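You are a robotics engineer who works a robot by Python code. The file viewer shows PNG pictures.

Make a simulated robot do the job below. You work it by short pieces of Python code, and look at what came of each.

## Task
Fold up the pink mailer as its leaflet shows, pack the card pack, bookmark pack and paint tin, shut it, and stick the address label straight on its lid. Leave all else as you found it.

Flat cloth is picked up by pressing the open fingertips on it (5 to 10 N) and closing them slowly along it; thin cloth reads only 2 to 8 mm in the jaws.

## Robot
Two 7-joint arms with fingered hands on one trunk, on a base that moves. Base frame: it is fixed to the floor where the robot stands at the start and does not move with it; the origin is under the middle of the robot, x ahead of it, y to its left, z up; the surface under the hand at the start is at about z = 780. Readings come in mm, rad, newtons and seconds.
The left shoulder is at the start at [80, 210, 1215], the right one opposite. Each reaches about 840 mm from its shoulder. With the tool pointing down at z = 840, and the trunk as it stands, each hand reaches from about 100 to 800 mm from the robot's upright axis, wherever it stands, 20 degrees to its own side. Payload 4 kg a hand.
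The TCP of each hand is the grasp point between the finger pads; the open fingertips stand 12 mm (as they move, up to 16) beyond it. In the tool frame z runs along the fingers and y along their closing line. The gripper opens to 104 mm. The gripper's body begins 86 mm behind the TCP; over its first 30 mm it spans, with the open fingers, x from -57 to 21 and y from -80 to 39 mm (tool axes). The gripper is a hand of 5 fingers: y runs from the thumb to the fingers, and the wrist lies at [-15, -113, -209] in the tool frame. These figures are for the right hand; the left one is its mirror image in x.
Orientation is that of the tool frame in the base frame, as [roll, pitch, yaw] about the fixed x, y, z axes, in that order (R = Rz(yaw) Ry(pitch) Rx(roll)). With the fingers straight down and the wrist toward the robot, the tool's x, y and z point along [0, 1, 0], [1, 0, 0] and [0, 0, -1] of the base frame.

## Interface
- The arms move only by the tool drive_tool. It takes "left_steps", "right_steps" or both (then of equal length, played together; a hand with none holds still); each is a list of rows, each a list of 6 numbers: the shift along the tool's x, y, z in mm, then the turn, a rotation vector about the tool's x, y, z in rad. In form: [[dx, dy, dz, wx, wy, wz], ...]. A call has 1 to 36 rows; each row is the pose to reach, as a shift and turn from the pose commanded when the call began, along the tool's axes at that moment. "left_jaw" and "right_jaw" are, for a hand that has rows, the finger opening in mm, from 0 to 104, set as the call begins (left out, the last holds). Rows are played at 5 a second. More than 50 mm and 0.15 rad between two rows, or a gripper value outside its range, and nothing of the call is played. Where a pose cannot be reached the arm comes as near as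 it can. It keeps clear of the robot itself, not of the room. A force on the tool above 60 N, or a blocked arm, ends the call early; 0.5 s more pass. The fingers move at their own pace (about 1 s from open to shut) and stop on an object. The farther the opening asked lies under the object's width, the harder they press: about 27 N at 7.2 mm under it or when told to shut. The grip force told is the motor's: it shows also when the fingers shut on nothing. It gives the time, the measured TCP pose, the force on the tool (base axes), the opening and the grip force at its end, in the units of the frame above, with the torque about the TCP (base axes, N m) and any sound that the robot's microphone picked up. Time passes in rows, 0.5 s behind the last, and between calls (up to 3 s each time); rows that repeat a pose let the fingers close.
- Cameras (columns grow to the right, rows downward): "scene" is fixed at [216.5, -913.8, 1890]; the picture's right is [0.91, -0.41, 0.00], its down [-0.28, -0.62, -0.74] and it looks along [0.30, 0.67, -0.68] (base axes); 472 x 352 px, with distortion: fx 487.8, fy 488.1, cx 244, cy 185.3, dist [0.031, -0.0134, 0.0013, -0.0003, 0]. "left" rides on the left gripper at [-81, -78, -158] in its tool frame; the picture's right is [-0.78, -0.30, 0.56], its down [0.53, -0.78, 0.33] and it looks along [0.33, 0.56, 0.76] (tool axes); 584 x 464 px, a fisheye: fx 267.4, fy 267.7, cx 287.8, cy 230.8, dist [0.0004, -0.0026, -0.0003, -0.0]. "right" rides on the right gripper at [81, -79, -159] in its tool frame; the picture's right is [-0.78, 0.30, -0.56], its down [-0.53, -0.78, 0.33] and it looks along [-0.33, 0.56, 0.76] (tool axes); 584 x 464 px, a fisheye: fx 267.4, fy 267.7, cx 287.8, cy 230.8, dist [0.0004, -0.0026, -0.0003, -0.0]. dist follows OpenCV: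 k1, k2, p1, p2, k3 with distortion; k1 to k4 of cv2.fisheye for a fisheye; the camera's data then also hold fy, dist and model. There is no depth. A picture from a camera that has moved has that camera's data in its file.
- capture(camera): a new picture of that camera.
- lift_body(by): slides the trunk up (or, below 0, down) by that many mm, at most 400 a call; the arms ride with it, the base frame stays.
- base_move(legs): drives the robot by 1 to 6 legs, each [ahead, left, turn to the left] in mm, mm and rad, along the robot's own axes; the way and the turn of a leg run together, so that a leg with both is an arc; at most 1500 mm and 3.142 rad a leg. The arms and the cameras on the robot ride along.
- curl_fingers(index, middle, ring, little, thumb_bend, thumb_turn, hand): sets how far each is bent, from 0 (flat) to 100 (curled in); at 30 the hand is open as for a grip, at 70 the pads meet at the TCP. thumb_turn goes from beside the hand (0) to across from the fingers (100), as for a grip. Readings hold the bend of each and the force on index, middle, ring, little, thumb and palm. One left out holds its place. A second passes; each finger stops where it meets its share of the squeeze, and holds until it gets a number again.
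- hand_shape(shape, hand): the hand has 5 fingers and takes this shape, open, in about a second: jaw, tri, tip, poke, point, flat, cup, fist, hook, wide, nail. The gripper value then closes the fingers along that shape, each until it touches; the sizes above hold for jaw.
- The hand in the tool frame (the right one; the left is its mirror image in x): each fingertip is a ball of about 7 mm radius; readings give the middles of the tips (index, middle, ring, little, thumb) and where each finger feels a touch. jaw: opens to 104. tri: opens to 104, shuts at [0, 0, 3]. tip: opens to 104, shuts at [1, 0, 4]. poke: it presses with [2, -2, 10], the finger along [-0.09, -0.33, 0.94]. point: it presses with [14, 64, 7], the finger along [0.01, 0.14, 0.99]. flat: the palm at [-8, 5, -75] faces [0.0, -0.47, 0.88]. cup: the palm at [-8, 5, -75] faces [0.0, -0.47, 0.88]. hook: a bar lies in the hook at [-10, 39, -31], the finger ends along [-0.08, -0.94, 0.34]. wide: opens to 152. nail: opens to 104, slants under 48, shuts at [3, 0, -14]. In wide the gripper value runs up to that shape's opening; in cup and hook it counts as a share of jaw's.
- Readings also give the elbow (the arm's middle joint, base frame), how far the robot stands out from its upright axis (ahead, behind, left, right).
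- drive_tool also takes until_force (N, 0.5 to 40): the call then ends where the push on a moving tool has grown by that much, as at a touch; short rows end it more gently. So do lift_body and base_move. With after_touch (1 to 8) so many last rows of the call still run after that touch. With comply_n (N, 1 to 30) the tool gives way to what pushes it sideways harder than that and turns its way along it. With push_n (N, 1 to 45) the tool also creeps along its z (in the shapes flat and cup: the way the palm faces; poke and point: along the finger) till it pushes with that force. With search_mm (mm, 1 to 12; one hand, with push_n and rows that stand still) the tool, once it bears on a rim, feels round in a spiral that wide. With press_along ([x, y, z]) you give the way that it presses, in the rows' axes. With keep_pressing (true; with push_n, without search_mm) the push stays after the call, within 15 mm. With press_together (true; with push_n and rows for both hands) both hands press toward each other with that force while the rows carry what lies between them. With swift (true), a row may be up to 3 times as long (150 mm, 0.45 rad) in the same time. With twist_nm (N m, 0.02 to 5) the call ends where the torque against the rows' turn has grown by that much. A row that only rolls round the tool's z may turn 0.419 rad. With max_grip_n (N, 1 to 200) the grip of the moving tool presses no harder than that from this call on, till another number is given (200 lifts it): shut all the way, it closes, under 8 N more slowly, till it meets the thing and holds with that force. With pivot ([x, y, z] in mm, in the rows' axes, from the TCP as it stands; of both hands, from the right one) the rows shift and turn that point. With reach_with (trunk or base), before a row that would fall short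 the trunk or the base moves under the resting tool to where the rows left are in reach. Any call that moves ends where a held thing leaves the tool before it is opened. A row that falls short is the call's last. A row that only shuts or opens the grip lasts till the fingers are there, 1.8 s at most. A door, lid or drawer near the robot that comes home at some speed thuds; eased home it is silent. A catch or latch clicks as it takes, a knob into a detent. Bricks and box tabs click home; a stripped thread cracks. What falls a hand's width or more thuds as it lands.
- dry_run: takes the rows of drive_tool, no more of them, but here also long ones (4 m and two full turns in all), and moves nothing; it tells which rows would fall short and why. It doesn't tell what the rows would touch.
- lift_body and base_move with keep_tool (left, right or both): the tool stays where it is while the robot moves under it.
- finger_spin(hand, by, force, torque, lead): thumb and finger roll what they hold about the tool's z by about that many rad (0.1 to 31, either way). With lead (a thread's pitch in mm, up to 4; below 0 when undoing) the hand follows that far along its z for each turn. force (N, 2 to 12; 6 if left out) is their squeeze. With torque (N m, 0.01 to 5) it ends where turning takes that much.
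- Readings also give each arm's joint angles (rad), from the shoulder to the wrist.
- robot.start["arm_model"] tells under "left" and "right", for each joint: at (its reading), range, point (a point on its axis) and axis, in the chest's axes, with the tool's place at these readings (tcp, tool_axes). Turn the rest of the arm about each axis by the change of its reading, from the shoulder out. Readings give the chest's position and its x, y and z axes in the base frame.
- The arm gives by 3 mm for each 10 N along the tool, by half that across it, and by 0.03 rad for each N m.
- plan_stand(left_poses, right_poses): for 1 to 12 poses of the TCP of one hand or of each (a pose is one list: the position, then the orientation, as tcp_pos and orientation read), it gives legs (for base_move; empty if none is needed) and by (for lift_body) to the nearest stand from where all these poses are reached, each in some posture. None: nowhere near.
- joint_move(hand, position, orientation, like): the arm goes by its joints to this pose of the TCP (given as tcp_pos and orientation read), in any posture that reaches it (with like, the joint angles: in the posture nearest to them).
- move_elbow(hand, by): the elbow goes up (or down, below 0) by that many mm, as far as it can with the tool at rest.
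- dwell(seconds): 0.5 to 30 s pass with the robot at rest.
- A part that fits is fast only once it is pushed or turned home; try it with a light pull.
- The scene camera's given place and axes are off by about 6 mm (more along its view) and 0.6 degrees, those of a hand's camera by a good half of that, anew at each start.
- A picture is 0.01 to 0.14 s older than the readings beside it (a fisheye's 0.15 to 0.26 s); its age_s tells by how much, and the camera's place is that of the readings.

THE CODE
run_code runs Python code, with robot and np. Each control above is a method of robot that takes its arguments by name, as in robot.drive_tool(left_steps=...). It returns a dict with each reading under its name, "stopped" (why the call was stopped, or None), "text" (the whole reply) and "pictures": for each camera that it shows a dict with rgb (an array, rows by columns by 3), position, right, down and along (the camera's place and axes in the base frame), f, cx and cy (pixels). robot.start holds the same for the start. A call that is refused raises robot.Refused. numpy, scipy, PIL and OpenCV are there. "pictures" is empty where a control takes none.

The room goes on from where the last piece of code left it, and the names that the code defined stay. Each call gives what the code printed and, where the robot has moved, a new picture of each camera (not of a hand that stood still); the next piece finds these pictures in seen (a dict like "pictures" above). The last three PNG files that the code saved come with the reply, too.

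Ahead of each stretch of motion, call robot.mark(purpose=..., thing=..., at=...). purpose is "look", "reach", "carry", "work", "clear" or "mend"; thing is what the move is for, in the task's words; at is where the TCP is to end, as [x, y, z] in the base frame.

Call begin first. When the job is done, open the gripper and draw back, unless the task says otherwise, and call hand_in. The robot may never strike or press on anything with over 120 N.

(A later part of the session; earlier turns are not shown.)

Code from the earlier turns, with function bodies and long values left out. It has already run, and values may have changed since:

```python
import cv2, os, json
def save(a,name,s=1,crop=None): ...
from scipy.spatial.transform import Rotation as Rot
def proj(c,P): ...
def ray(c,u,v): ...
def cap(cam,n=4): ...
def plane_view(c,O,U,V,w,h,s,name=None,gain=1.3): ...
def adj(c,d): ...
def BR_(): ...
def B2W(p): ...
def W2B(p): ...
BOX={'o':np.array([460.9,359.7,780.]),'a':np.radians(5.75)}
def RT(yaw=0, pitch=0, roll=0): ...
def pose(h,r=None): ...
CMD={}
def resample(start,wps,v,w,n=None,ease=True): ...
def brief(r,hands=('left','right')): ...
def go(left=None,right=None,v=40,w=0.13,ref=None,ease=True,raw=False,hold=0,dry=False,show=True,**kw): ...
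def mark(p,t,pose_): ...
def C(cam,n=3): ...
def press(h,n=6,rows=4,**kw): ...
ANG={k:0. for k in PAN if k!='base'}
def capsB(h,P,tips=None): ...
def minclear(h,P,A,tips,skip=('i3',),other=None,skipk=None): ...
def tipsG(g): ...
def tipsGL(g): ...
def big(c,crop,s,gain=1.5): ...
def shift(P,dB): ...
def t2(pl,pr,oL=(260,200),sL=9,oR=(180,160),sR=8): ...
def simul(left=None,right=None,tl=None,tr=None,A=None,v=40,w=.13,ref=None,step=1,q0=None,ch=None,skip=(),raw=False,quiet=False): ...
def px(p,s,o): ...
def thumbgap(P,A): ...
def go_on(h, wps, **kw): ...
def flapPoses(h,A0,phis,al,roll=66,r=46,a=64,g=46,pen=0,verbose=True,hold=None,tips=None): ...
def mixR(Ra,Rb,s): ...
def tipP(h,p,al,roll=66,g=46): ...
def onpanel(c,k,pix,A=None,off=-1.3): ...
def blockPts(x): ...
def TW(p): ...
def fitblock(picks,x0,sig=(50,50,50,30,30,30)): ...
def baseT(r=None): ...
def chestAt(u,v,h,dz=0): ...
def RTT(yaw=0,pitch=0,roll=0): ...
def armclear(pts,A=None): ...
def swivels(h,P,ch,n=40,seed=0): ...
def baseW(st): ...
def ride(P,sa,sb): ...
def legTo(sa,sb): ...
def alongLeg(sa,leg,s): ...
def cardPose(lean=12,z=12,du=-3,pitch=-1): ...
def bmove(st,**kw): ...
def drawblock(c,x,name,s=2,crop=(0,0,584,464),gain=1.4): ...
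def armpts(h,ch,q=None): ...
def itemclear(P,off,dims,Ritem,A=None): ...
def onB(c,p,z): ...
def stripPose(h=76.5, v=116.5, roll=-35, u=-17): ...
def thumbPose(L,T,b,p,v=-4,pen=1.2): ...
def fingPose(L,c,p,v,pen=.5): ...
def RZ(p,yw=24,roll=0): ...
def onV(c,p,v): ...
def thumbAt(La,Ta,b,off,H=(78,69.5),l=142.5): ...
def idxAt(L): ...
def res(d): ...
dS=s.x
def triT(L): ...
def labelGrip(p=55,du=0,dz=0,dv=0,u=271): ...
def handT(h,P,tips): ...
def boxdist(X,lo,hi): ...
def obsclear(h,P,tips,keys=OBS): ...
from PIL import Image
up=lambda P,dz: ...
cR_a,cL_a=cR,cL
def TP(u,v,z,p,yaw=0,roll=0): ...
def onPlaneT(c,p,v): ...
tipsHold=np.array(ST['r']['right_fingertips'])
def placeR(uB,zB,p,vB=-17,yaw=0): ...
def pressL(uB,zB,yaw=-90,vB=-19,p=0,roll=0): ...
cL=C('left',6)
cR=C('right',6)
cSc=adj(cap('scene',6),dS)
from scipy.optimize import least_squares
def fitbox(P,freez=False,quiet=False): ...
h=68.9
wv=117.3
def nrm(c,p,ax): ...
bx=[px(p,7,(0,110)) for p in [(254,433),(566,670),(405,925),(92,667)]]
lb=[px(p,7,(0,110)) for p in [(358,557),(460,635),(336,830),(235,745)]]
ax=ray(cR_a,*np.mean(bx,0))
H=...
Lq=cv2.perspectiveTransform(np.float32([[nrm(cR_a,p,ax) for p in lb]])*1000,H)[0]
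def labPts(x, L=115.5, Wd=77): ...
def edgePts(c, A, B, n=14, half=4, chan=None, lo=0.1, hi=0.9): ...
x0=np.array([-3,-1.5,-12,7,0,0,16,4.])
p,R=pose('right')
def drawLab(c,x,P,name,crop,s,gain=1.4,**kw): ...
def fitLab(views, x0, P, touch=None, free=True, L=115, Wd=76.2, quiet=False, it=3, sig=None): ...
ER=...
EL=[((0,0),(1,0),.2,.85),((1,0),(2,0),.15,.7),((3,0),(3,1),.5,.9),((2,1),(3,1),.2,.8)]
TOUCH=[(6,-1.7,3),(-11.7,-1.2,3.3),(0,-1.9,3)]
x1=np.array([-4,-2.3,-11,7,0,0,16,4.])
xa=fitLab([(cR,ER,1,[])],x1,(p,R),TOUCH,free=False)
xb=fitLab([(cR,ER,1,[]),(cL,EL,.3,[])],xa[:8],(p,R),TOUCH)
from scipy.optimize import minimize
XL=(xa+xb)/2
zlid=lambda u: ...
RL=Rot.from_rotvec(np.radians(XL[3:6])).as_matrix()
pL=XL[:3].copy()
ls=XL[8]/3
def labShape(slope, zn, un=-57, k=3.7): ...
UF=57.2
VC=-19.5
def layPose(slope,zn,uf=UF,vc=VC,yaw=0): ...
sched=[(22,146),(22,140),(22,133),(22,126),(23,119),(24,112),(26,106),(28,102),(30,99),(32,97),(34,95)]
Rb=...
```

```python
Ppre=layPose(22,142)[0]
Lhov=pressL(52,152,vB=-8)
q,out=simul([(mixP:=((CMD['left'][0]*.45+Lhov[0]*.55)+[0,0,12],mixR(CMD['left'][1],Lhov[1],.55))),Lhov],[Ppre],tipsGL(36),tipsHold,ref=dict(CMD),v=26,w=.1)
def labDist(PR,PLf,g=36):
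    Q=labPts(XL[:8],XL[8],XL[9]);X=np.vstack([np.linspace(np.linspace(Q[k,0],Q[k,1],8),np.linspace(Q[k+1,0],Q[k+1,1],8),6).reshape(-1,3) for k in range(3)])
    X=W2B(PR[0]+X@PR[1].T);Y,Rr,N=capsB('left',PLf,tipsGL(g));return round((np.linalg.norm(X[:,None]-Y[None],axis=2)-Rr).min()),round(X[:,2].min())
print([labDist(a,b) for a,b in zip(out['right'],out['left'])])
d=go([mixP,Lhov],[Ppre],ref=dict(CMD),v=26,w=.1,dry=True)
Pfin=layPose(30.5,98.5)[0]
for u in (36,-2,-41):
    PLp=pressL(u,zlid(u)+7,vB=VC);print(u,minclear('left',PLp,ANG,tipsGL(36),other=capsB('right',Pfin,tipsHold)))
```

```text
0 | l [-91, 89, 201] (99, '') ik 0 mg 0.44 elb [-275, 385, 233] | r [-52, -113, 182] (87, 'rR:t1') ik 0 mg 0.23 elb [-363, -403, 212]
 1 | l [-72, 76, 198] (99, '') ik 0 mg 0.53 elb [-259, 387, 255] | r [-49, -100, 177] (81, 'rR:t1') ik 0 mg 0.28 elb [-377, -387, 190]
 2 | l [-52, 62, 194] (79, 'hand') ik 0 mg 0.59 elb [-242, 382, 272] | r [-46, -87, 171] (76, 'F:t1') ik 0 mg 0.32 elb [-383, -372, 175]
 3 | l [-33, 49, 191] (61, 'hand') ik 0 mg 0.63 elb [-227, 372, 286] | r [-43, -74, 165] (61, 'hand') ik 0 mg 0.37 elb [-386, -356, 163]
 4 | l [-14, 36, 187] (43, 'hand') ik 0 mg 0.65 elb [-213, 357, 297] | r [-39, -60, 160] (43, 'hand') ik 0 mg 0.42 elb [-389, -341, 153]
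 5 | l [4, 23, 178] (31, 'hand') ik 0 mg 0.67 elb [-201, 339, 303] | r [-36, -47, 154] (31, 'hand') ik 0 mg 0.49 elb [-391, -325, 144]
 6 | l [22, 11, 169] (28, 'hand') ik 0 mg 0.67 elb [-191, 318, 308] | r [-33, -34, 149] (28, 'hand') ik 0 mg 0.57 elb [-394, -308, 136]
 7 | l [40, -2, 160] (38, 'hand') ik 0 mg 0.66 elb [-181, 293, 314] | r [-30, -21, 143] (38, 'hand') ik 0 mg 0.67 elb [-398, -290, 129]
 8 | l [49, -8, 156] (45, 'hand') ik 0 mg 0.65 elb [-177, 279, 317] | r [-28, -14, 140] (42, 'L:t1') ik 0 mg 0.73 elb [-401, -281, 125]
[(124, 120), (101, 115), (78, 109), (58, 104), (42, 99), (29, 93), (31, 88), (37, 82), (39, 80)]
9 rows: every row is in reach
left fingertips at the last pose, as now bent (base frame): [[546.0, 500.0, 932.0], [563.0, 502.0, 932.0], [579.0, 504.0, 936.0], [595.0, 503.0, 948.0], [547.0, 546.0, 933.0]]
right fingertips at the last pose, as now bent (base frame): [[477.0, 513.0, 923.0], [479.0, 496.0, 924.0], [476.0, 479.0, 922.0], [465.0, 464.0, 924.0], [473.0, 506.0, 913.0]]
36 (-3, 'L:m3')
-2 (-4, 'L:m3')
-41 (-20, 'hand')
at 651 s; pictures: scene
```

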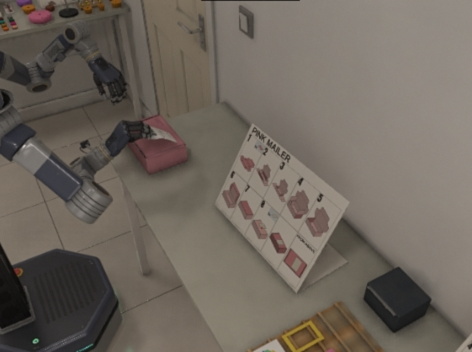

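```python
mixP=(mixP[0]+[0,0,6],mixP[1])
mark('carry','address label',Ppre)
r=go([mixP,Lhov],[Ppre],ref=dict(CMD),v=26,w=.1,left_jaw=36)
print([l for l in r['text'].split('\n') if l.startswith('right_f') or 'touch' in l])
cL=C('left',8);cR=C('right',8);cSc=adj(cap('scene',6),dS)
```

```text
t 653.2 stopped: None {}
  left tcpB [50.3, -6.7, 154.8] F(B) [0.2, -0.5, 0.6] ff [0.0, 0.0, 0.1, 0.0, 0.0, 0.1] gap 34.5 grip 0.0
     tips [[44.0, -32.0, 150.4], [60.4, -31.5, 150.8], [77.0, -31.8, 154.5], [93.4, -34.8, 167.3], [50.6, 19.7, 152.1]] elbowB [-184.0, 258.0, 287.0] q [0.1, 1.21, -0.83, 0.82, 1.34, -1.46, -1.04]
  right tcpB [-28.8, -13.6, 138.8] F(B) [1.0, 0.3, -0.3] ff [2.6, 1.4, 0.1, 0.0, 4.1, 0.1] gap 0.0 grip 5.7
     tips [[-23.6, -8.6, 140.8], [-23.0, -25.3, 142.3], [-28.8, -41.8, 140.0], [-41.3, -55.3, 142.3], [-28.8, -14.3, 131.8]] elbowB [-311.0, -303.0, 176.0] q [0.48, 0.65, -2.02, 1.46, -1.36, -1.57, 1.99]
   ['right_touch: [[5.5, -2.4, 3.4], [-12.9, -1.1, 2.9], -, -, [0.0, -2.2, 2.5]]', "left joints allow a turn about the tool's z of: [0.524, -2.967]", "right joints allow a turn about the tool's z of: [1.571, -2.443]"]
['right_finger_gap: 0.0', 'right_finger forces: [2.6, 1.4, 0.1, 0.0, 4.1, 0.1]', 'right_fingertips: [[5.3, 3.1, 4.4], [-11.3, 5.3, 5.0], [-28.1, 2.3, 0.4], [-41.9, 1.8, -11.9], [-0.9, -6.7, 1.8]]', 'right_touch: [[5.5, -2.4, 3.4], [-12.9, -1.1, 2.9], -, -, [0.0, -2.2, 2.5]]']
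at 653 s; pictures: scene, right, left
```

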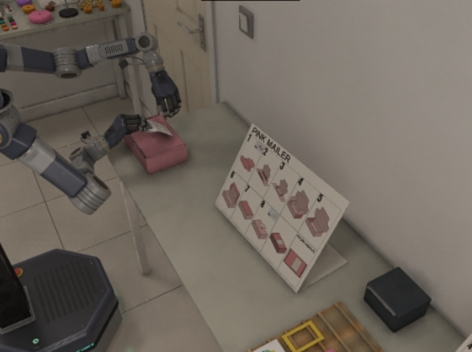

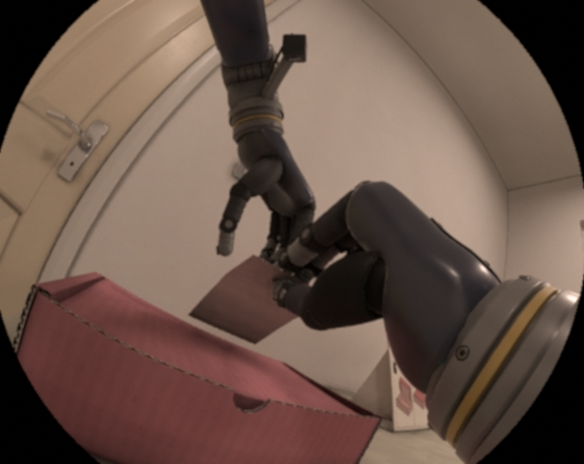

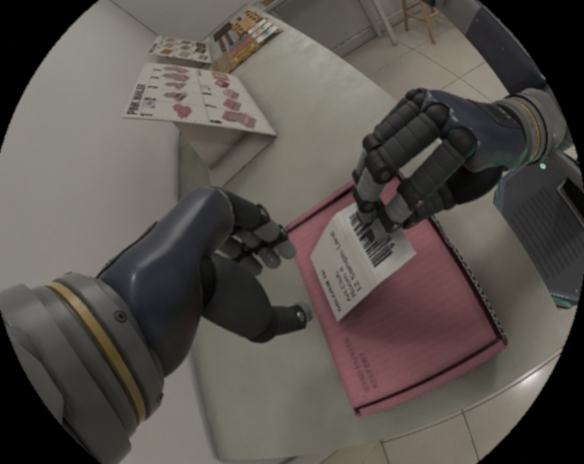

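```python
cR_e,cL_e=cR,cL
Pn=pose('right')
drawLab(cL,XL[:8],Pn,'a.png',(275,170,520,425),5,gain=1.3,L=XL[8],Wd=XL[9])
drawLab(cR,XL[:8],Pn,'b.png',(10,240,400,464),4,gain=1.7,L=XL[8],Wd=XL[9])
```

```text
at 653 s; pictures: a.png, b.png
```

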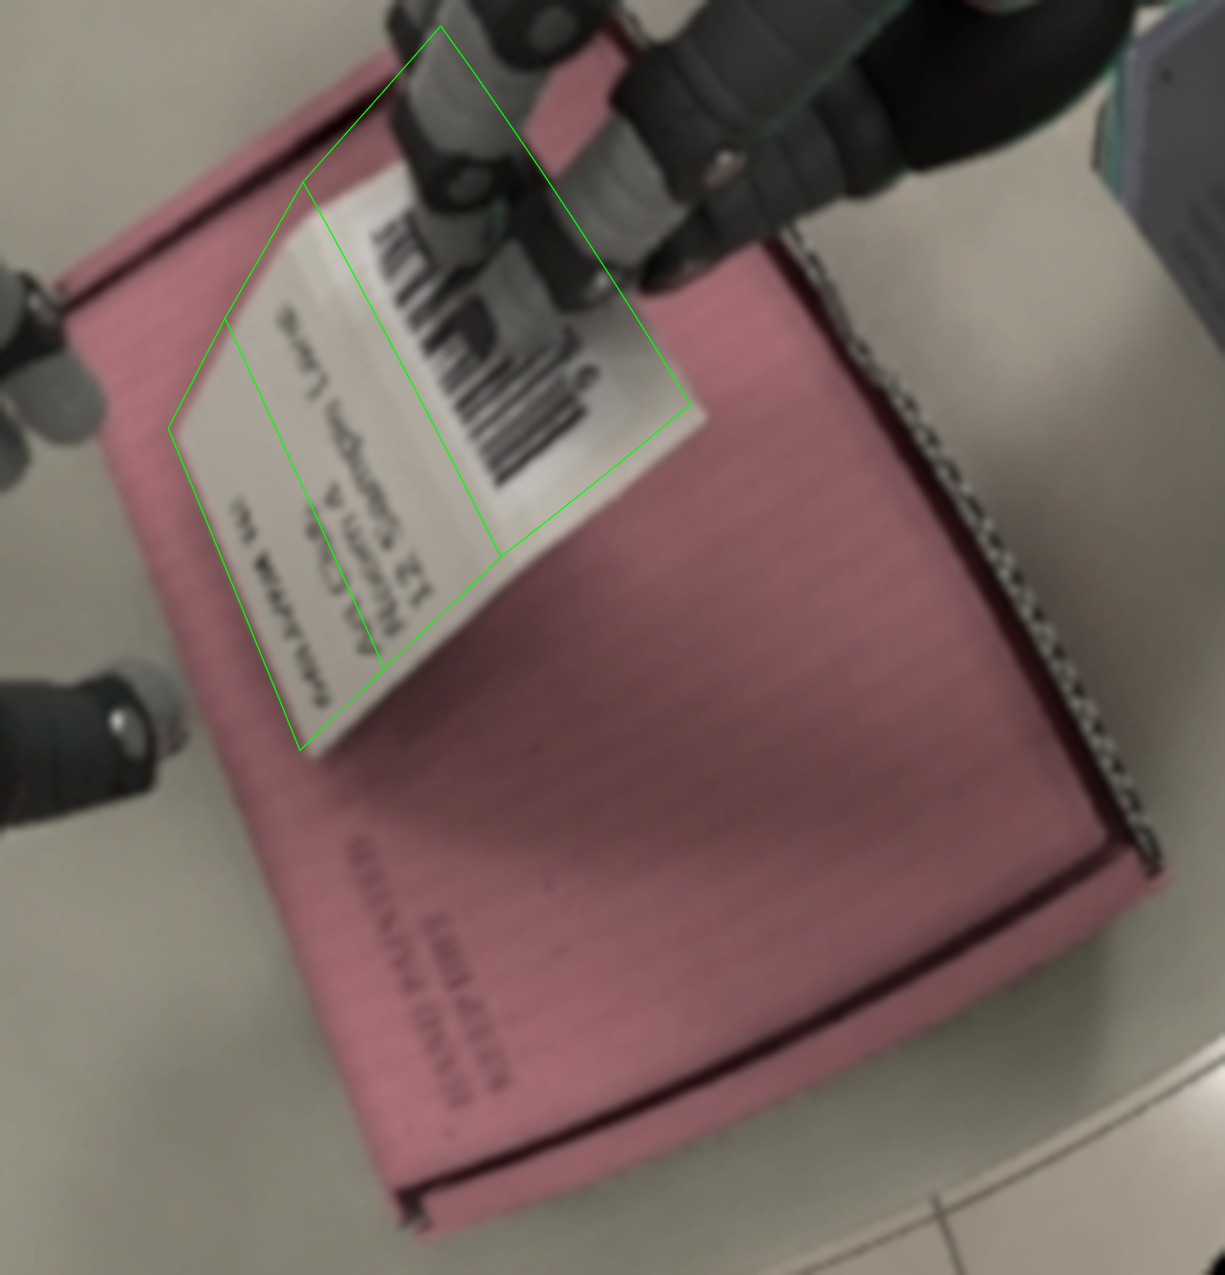

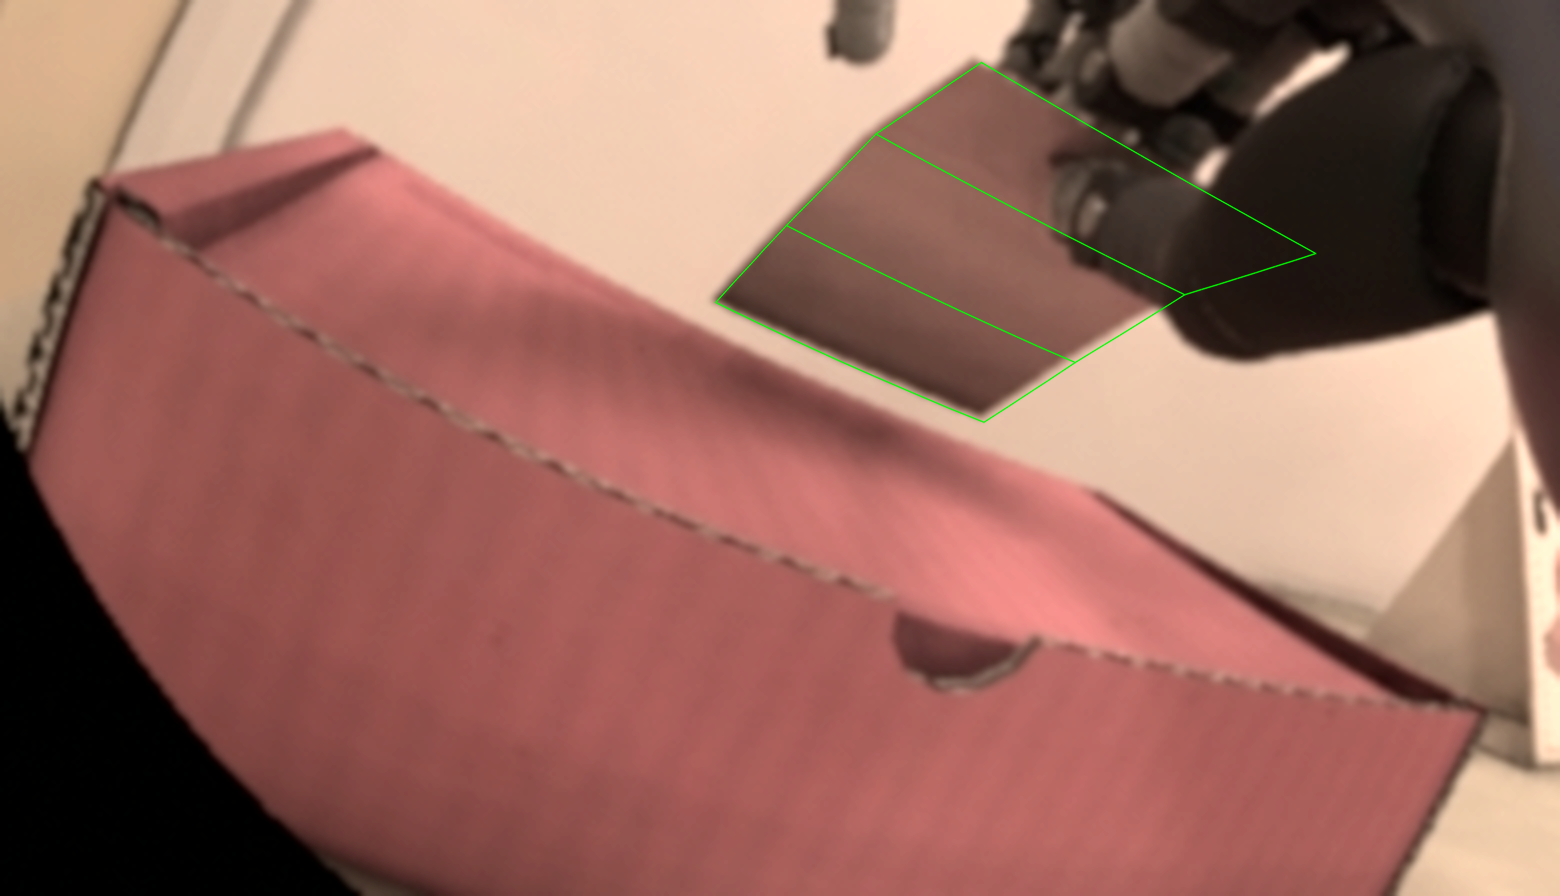

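```python
PRk=[(cR,X,px(p,4,(10,240))) for X,p in [((-74.6,wv,h),(97,180)),((74.6,wv,h),(345,128)),((-74.6,-wv,h),(1488,710))]]
PLk=[(cL,X,px(p,5,(275,170))) for X,p in [((74.6,-wv,h),(57,278)),((74.6,wv,h),(428,1243)),((-74.6,wv,h),(1170,880))]]
for P in (PRk,PLk,PRk+PLk): fitbox(P);fitbox(P,True)
print('tri',t2((1170,880),(97,180),(275,170),5,(10,240),4),t2((428,1243),(345,128),(275,170),5,(10,240),4))
print('lab',t2((708,413),(975,60),(275,170),5,(10,240),4),t2((312,760),(718,299),(275,170),5,(10,240),4),t2((170,432),(982,413),(275,170),5,(10,240),4))
def lineOn(c,A,B,z,**kw):
    E=edgePts(c,B2W(A),B2W(B),**kw);return np.array([onB(c,uv,z)[:2] for uv,g in E])
RED=[1,-.8,-.2]
for nm,A,B,z,ax in [('left wall',(-70,wv,h),(70,wv,h),h,1),('right wall',(-10,-wv,h),(70,-wv,h),h,1),('back',(76,-60,69.5),(76,105,69.5),69.5,0)]:
    X=lineOn(cL,A,B,z,n=12,half=4,chan=RED);k=np.polyfit(X[:,1-ax],X[:,ax],1);print(nm,np.degrees(k[0]).round(2)*(1 if ax else -1),k[1].round(1),(X[:,ax]-np.polyval(k,X[:,1-ax])).std().round(2))
EL2=[((0,0),(1,0),.1,.85),((1,0),(2,0),.15,.85),((2,0),(3,0),.15,.85),((3,0),(3,1),.08,.92),((2,1),(3,1),.15,.85),((1,1),(2,1),.15,.85),((0,0),(0,1),.03,.2),((0,1),(1,1),.5,.85)]
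ER2=[e for e in ER if e[:2]!=((0,0),(0,1))]+[((0,0),(0,1),.03,.14)]
xs=XL[:8]+[2,0,-1,0,0,0,0,0]
for views in ([(cR,ER2,1,[])],[(cL,EL2,1,[])],[(cR,ER2,1,[]),(cL,EL2,1,[])]):
    x=fitLab(views,xs,Pn,TOUCH,free=len(views)>1,L=114.5,sig=[10,10,10,5,5,5,3,3])
    Q=W2B(Pn[0]+labPts(x[:8],x[8],x[9])@Pn[1].T);a=Q[3,0]-Q[3,1];print(Q.mean(1).round(1).tolist(),'yaw',np.degrees(-a[0]/a[1]).round(2),'roll',np.degrees(a[2]/a[1]).round(2))
xe=x
drawLab(cL,x[:8],Pn,'a.png',(295,185,425,330),8,gain=1.3,L=x[8],Wd=x[9])
```

```text
[ 1.8  -0.04  0.39] [[0.4, -0.5], [-0.5, -0.3], [1.0, -1.4]]
[ 2.66  0.16 -0.05 -0.86] [[-0.1, -0.1], [-0.2, 0.7], [0.1, -0.4]]
[-0.59  2.77 -0.03] [[-0.2, 0.3], [-0.5, -0.4], [0.7, 0.1]]
[-0.5   2.75 -0.03 -0.49] [[0.0, 0.4], [-0.4, -0.5], [0.5, 0.1]]
[0.74 0.41 0.46] [[-1.2, -0.7], [-1.1, -0.5], [1.6, -1.0], [-2.0, 0.2], [-1.4, -1.8], [-0.9, -2.7]]
[ 0.98  0.92  0.27 -0.76] [[-2.5, -0.3], [-1.6, 0.0], [0.8, -0.1], [-1.5, 0.5], [-1.6, -1.6], [-1.4, -1.5]]
tri (array([-74.1, 118.2,  68.9]), [array([-1.1, -1.1]), array([-2.4, -2.3])]) (array([ 73.7, 118.7,  69.3]), [array([-0.8, -1.5]), array([-1.4, -1.1])])
lab (array([-39. ,  21.4, 140. ]), [array([-0.1, -0.5]), array([-0.6, -0.1])]) (array([55.4, 21.4, 79.6]), [array([-0.4, -1.5]), array([-1.5, -0.5])]) (array([ 56.8, -54.4,  80.7]), [array([-0. , -0.1]), array([-0.2, -0. ])])
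left wall -0.02 119.6 0.07
right wall 0.17 -115.0 0.06
back 0.11 78.1 0.09
x [ -3.9   0.2 -10.3   7.    1.9  -3.4  15.3   3.2 114.5  76.2] rms 0.18 rest [-0.4  0.3  0.3]
[[-38.9, -17.3, 141.5], [-3.4, -17.0, 127.3], [27.0, -16.9, 104.3], [56.1, -16.8, 79.6]] yaw 0.83 roll -0.86
x [ -2.4   0.4  -9.3   8.1   1.8  -4.1  15.8   1.  114.5  76.2] rms 0.48 rest [-0.3  0.6  0.5]
[[-37.7, -15.8, 141.5], [-2.6, -15.6, 126.6], [27.2, -15.7, 102.8], [56.6, -15.8, 78.4]] yaw 0.97 roll -1.5
x [ -3.    0.8  -9.4  10.    1.9  -4.4  13.5  -0.4 113.6  76.3] rms 0.47 rest [-0.5  0.5  0.3]
[[-37.8, -16.4, 141.8], [-3.4, -16.1, 125.9], [26.3, -16.1, 102.5], [56.2, -16.1, 79.2]] yaw 1.27 roll -1.67
at 653 s; pictures: a.png
```

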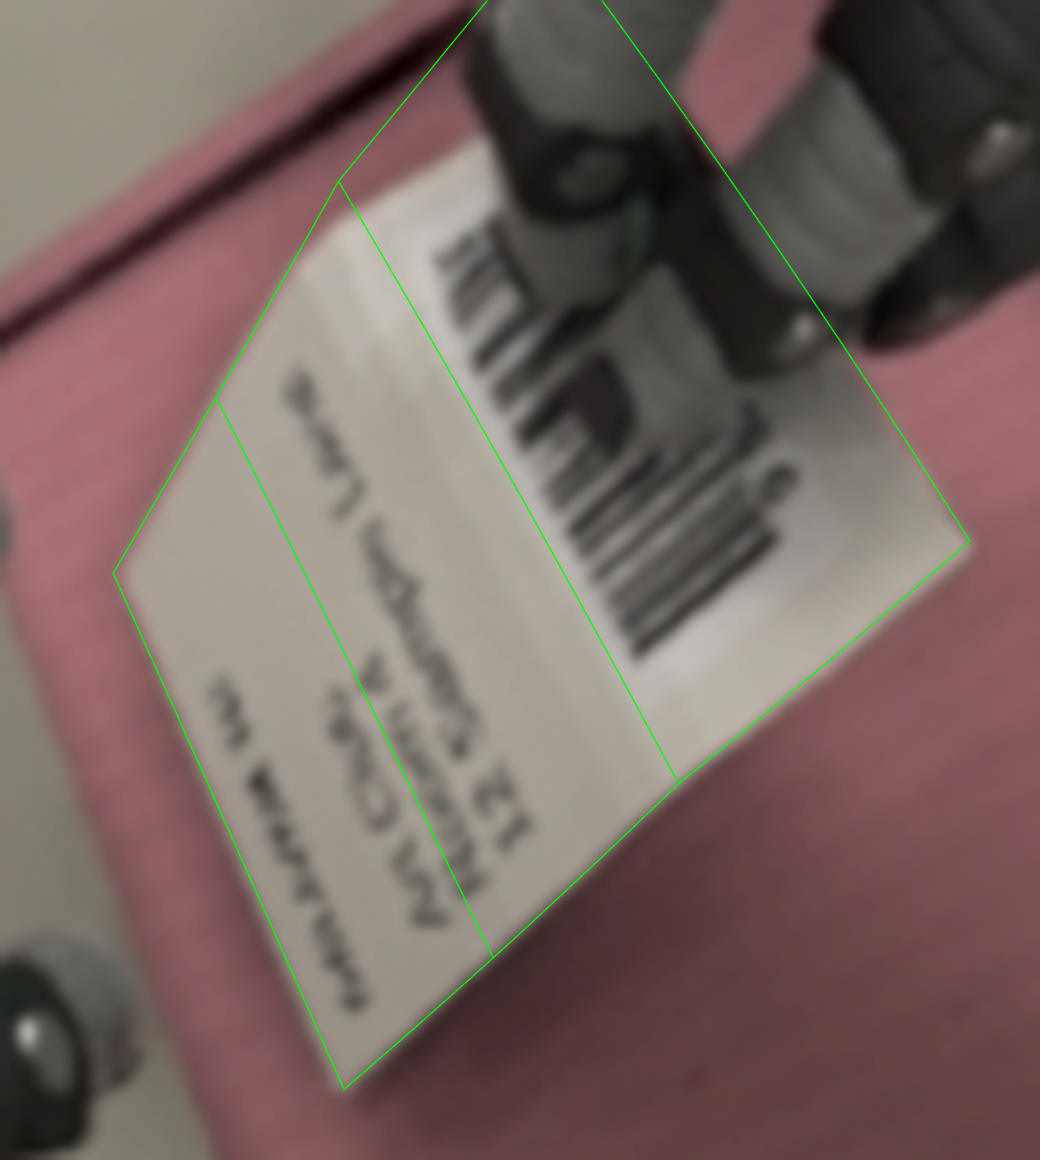

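```python
def corr(P,d=(1.2,-2.2,-.6),yaw=-.7,roll=1.0,piv=(57,-19.5,70)):
    M=BR_()@Rot.from_euler('zx',[yaw,roll],degrees=True).as_matrix()@BR_().T;o=B2W(piv)
    return (o+M@(P[0]-o)+BR_()@np.array(d),M@P[1])
# pivot of the roll lies on the far edge; check where the label's points go
sch=[(22,139.5),(22,136),(22,133),(22,128.5),(22.5,123),(23.3,117),(24.3,111),(26,106),(28,102),(29.5,99.7),(30.5,98.5)]
WR=[corr(layPose(*s_)[0]) for s_ in sch]
Pfin=WR[-1]
Lnear=pressL(40,104,vB=VC)
WL=resample(CMD['left'],[Lnear],5,.1,n=len(WR),ease=True)
for a,b in zip(WR,WL): print(W2B(a[0]).round(1),minclear('right',a,ANG,tipsHold),W2B(b[0]).round(1),minclear('left',b,ANG,tipsGL(36),other=capsB('right',a,tipsHold)))
d=go(WL,WR,raw=True,ref=dict(CMD),dry=True)
```

```text
[-27.  -16.8 137.1] (39, 'L:t1') [ 48.7  -8.6 153.6] (43, 'hand')
[-27.  -16.7 133.6] (35, 'L:t1') [ 47.5  -9.7 148.8] (42, 'hand')
[-27.  -16.6 130.6] (32, 'L:t1') [ 46.3 -10.9 144. ] (40, 'hand')
[-30.4 -16.5 126.1] (29, 'F:t1') [ 45.1 -12.  139.2] (43, 'hand')
[-34.1 -16.4 120.6] (25, 'F:t1') [ 43.9 -13.2 134.4] (45, 'hand')
[-37.3 -16.2 114.4] (21, 'F:t1') [ 42.7 -14.3 129.6] (46, 'L:m3')
[-39.7 -16.1 108.3] (16, 'L:t2') [ 41.5 -15.5 124.8] (42, 'L:m3')
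[-41.1 -16.  103.1] (12, 'L:t2') [ 40.3 -16.6 120. ] (37, 'L:m3')
[-41.6 -15.9  98.8] (9, 'L:t2') [ 39.1 -17.8 115.2] (32, 'L:m3')
[-41.7 -15.9  96.3] (7, 'L:t2') [ 37.9 -18.9 110.4] (27, 'L:m3')
[-41.6 -15.8  94.9] (6, 'L:t2') [ 37.3 -19.5 108. ] (25, 'L:m3')
11 rows: every row is in reach
left fingertips at the last pose, as now bent (base frame): [[536.0, 485.0, 884.0], [552.0, 487.0, 884.0], [568.0, 488.0, 888.0], [585.0, 487.0, 900.0], [536.0, 536.0, 885.0]]
right fingertips at the last pose, as now bent (base frame): [[465.0, 510.0, 877.0], [466.0, 493.0, 878.0], [463.0, 476.0, 876.0], [452.0, 461.0, 880.0], [459.0, 503.0, 868.0]]
at 653 s; pictures: scene
```

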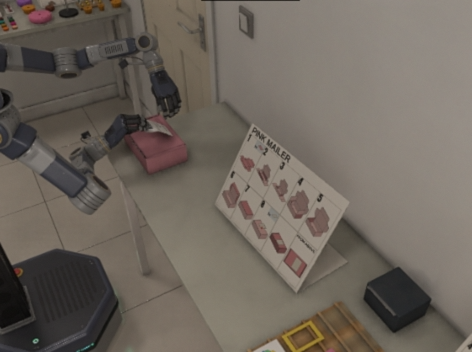

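```python
mark('carry','address label',Pfin)
r=go(WL,WR,raw=True,ref=dict(CMD))
print([l for l in r['text'].split('\n') if l.startswith('right_f') or 'touch' in l])
cL=C('left',8);cR=C('right',8)
save(big(cL,(250,130,540,440),4,1.3),'a.png')
save(big(cR,(120,200,380,400),5,1.7),'b.png')
```

```text
t 655.8 stopped: None {}
  left tcpB [38.3, -17.8, 107.1] F(B) [1.0, 0.4, 0.3] ff [0.1, 0.0, 0.0, 0.1, 0.0, 0.0] gap 34.5 grip 0.0
     tips [[32.0, -43.1, 102.7], [48.4, -42.6, 103.1], [64.9, -42.9, 106.8], [81.3, -45.9, 119.6], [38.5, 8.6, 104.4]] elbowB [-193.0, 258.0, 262.0] q [0.1, 1.12, -0.88, 0.84, 1.33, -1.37, -1.05]
  right tcpB [-43.1, -14.0, 96.1] F(B) [1.4, -0.5, 0.0] ff [3.2, 1.7, 0.0, 0.0, 4.3, 0.0] gap 0.0 grip 5.4
     tips [[-37.6, -9.1, 97.4], [-38.0, -26.3, 98.0], [-43.5, -42.2, 96.8], [-55.8, -55.5, 100.7], [-43.7, -13.4, 89.2]] elbowB [-325.0, -302.0, 163.0] q [0.51, 0.58, -2.04, 1.46, -1.29, -1.54, 1.98]
   ['right_touch: [[6.1, -1.7, 3.1], [-11.8, -0.9, 4.3], -, -, [0.3, -2.0, 2.9]]', "left joints allow a turn about the tool's z of: [0.524, -2.967]", "right joints allow a turn about the tool's z of: [1.571, -5.411]"]
['right_finger_gap: 0.0', 'right_finger forces: [3.2, 1.7, 0.0, 0.0, 4.3, 0.0]', 'right_fingertips: [[5.3, 3.1, 4.4], [-11.9, 4.5, 4.4], [-28.1, 2.3, 0.4], [-41.9, 1.8, -11.9], [0.3, -6.6, 2.2]]', 'right_touch: [[6.1, -1.7, 3.1], [-11.8, -0.9, 4.3], -, -, [0.3, -2.0, 2.9]]']
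at 656 s; pictures: scene, right, left, a.png, b.png
```

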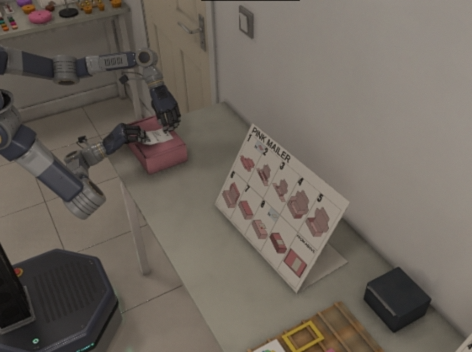

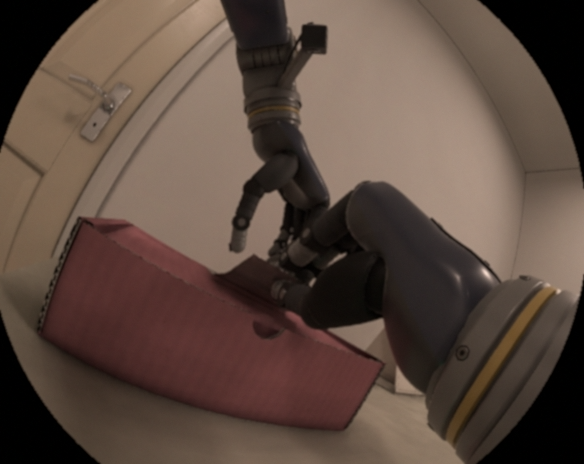

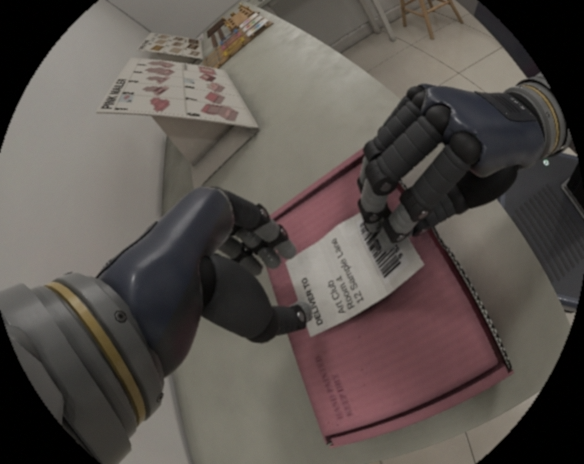

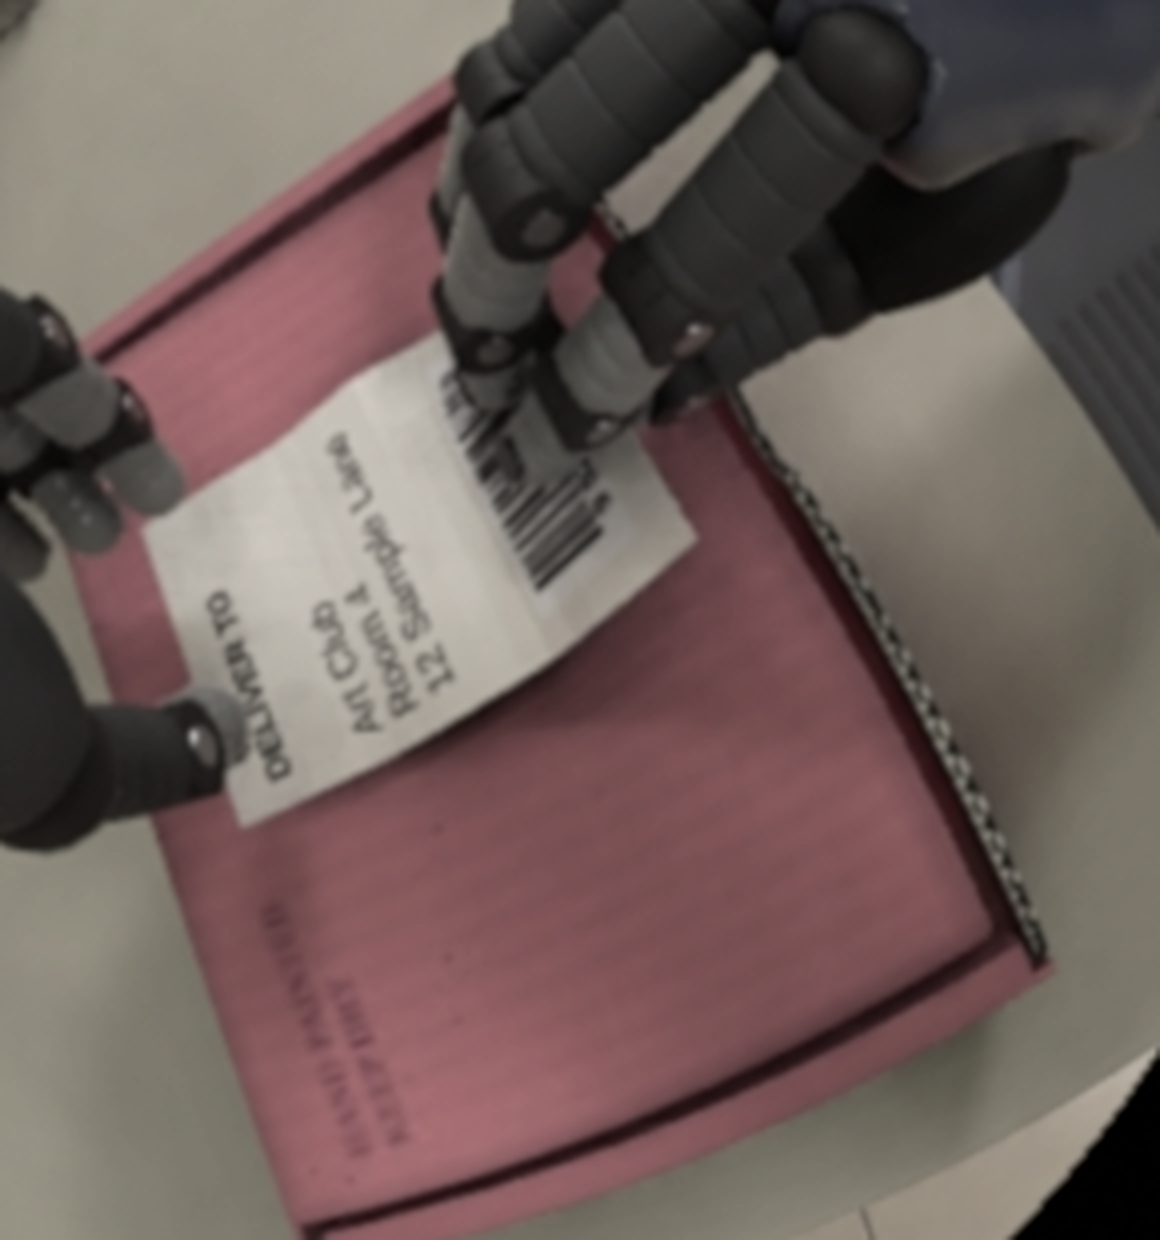

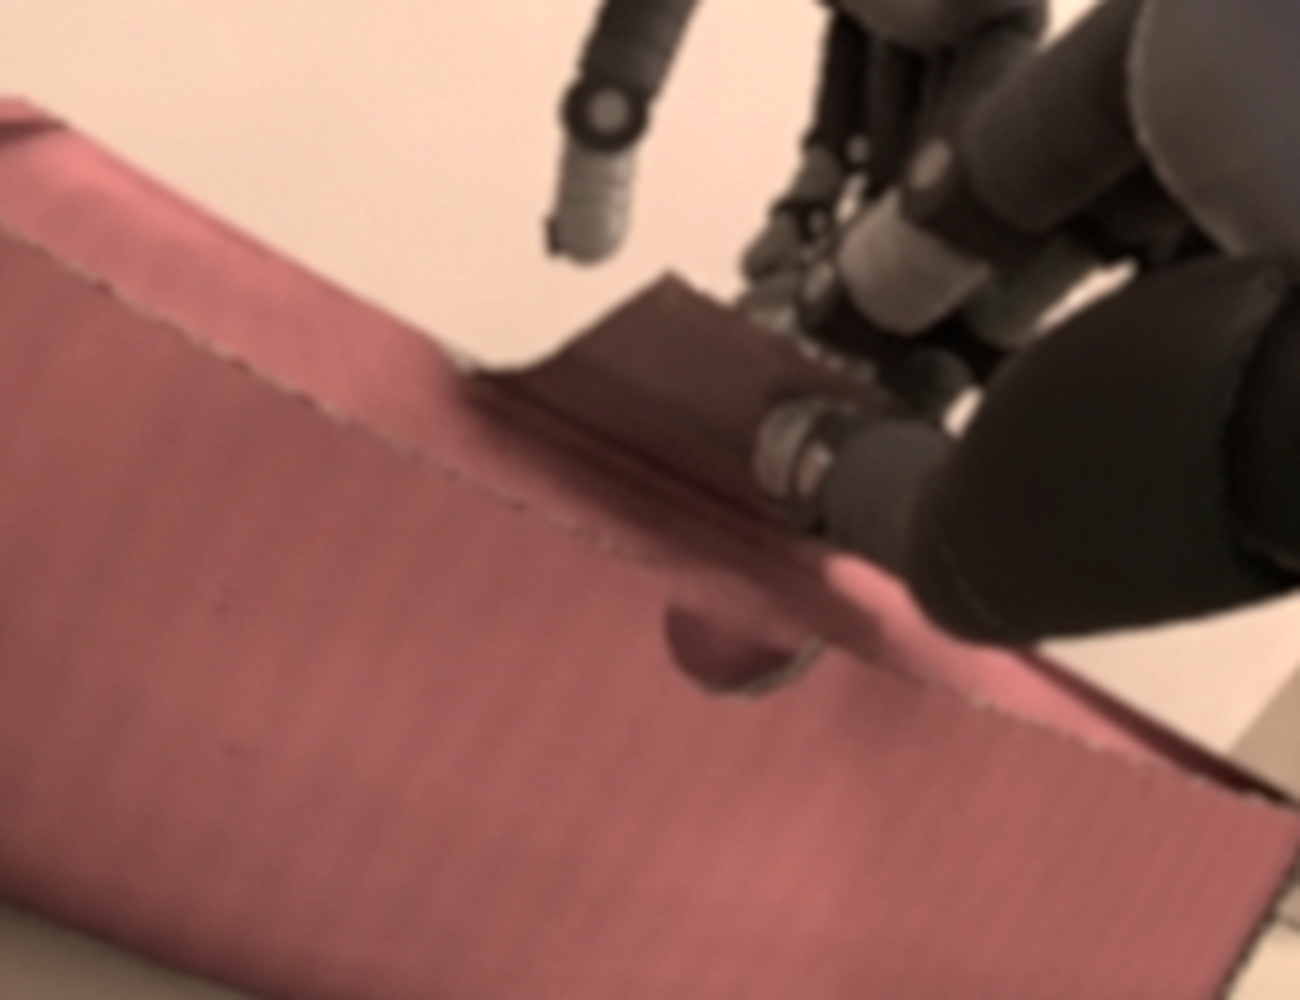

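```python
cR_f,cL_f=cR,cL
def topview(c,name,gain=1.4,s=4):
    O=B2W((90,130,zlid(90)));U=BR_()@[0,-1,0];V=BR_()@[-1,0,-.035]
    im=plane_view(c,O,U,V,260,180,s,gain=gain)
    Image.fromarray(im).save(name);return im
topview(cL,'a.png')
def lineLid(c,A,B,dz=0,**kw):
    E=edgePts(c,B2W((*A,zlid(A[0])+dz)),B2W((*B,zlid(B[0])+dz)),**kw);out=[]
    for uv,g in E:
        X=onB(c,uv,68)
        for i in range(3): X=onB(c,uv,zlid(X[0])+dz)
        out.append(X[:2])
    return np.array(out)
def rep(nm,X,ax):
    k=np.polyfit(X[:,1-ax],X[:,ax],1);m=X.mean(0);print(nm,'yaw %.2f'%(np.degrees(k[0])*(1 if ax else -1)),'at',m.round(1),'sd',(X[:,ax]-np.polyval(k,X[:,1-ax])).std().round(2))
rep('left wall',lineOn(cL,(-70,wv+2,h),(70,wv+2,h),h,n=12,half=4,chan=RED),1)
rep('right wall',lineOn(cL,(-30,-wv+2,h),(70,-wv+2,h),h,n=12,half=4,chan=RED),1)
rep('back',lineOn(cL,(78,20,69.5),(78,105,69.5),69.5,n=12,half=4,chan=RED),0)
rep('lab far',lineLid(cL,(57,-52),(57,-12),n=8,half=4),0)
rep('lab left',lineLid(cL,(56,21),(25,21),n=8,half=4),1)
rep('lab right',lineLid(cL,(46,-55),(22,-55),n=8,half=4),1)
print('far-left corner',onB(cL,px((242,830),4,(250,130)),zlid(57)),'near-left',t2((698,538),(668,268),(250,130),4,(120,200),5))
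```

```text
left wall yaw -0.22 at [ -0.  118.9] sd 0.06
right wall yaw -1.29 at [  20. -115.] sd 0.86
back yaw -0.28 at [78.4 62.5] sd 0.09
lab far yaw -0.86 at [ 56.9 -32. ] sd 0.04
lab left yaw -0.28 at [40.5 21.1] sd 0.03
lab right yaw -0.05 at [ 34.  -55.3] sd 0.09
far-left corner [57.94706238 21.41964965 69.295     ] near-left (array([-50.5,  21.3,  98.9]), [array([-0.1, -0.8]), array([-0.8, -0.2])])
at 656 s; pictures: a.png
```

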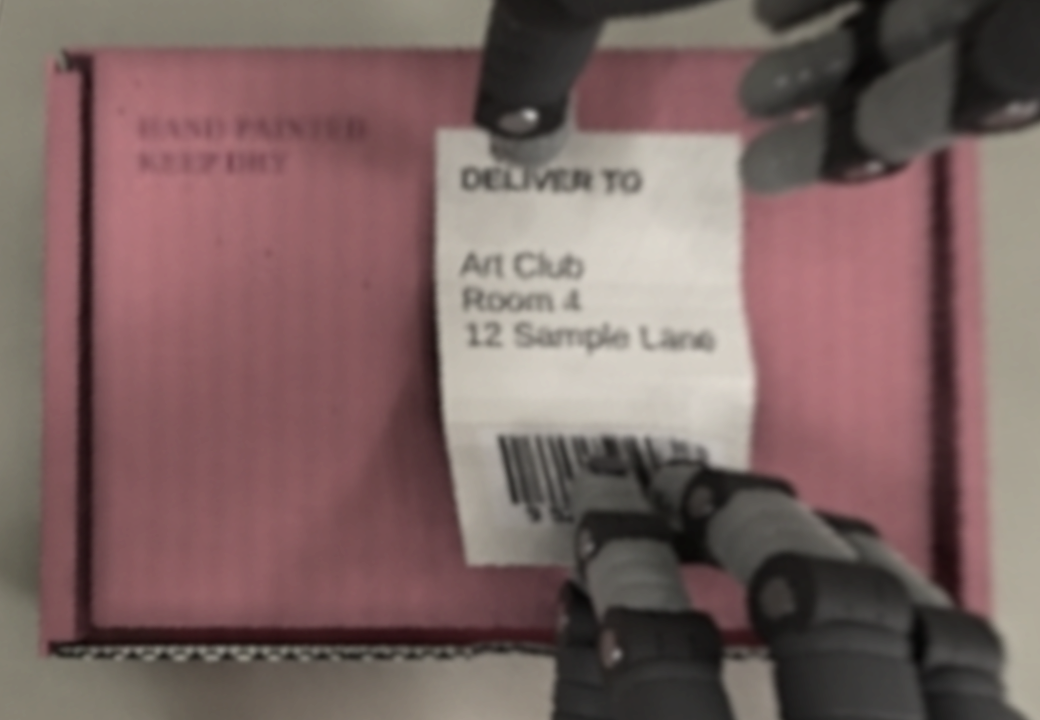

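```python
Lc=shift(CMD['left'],(0,0,-23))
mark('work','address label',shift(Lc,(0,0,-6)))
r=go(left=[Lc],v=10,ref=dict(CMD),show=False)
r=press('left',8,rows=6)
print([l for l in r['text'].split('\n') if l.startswith(('left_mean','left_touch','left_finger f'))])
brief(r,('right',))
cL=C('left',6);cR=C('right',6)
save(big(cL,(250,130,540,440),4,1.3),'a.png')
save(big(cR,(120,200,380,400),5,1.7),'b.png')
```

```text
t 658.7 stopped: None {}
  left tcpB [38.2, -17.7, 81.0] F(B) [-1.4, 0.8, 8.6] ff [0.6, 3.6, 0.1, 0.0, 4.4, 0.1] gap 35.6 grip 0.1
     tips [[31.9, -43.0, 76.7], [48.3, -42.4, 77.0], [64.8, -42.8, 80.8], [81.3, -45.7, 93.6], [38.4, 8.7, 78.2]] elbowB [-199.0, 254.0, 253.0] q [0.09, 1.08, -0.88, 0.8, 1.32, -1.33, -1.1]
   ['left_touch: [[-10.0, 26.0, 12.3], [14.2, 22.8, 10.7], -, -, [-4.8, -30.3, 11.9]]', 'right_touch: [[4.4, -2.5, 2.7], [-11.5, -1.3, 3.8], -, -, [-0.3, -1.7, 3.1]]', "left joints allow a turn about the tool's z of: [0.524, -2.967]"]
['left_mean force: [-1.08, 0.28, 6.47]', 'left_finger forces: [0.6, 3.6, 0.1, 0.0, 4.4, 0.1]', 'left_touch: [[-10.0, 26.0, 12.3], [14.2, 22.8, 10.7], -, -, [-4.8, -30.3, 11.9]]']
t 658.7 stopped: None {}
  right tcpB [-43.2, -13.9, 96.2] F(B) [1.9, -0.6, -0.2] ff [2.7, 2.0, 0.0, 0.0, 4.3, 0.1] gap 0.0 grip 6.0
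     tips [[-37.6, -9.0, 97.5], [-38.1, -26.2, 98.1], [-43.6, -42.1, 96.9], [-56.0, -55.3, 100.8], [-43.8, -13.3, 89.3]] elbowB [-325.0, -302.0, 163.0] q [0.51, 0.58, -2.04, 1.46, -1.29, -1.54, 1.98]
   ['left_touch: [[-10.0, 26.0, 12.3], [14.2, 22.8, 10.7], -, -, [-4.8, -30.3, 11.9]]', 'right_touch: [[4.4, -2.5, 2.7], [-11.5, -1.3, 3.8], -, -, [-0.3, -1.7, 3.1]]', "left joints allow a turn about the tool's z of: [0.524, -2.967]"]
at 659 s; pictures: scene, left, a.png, b.png
```

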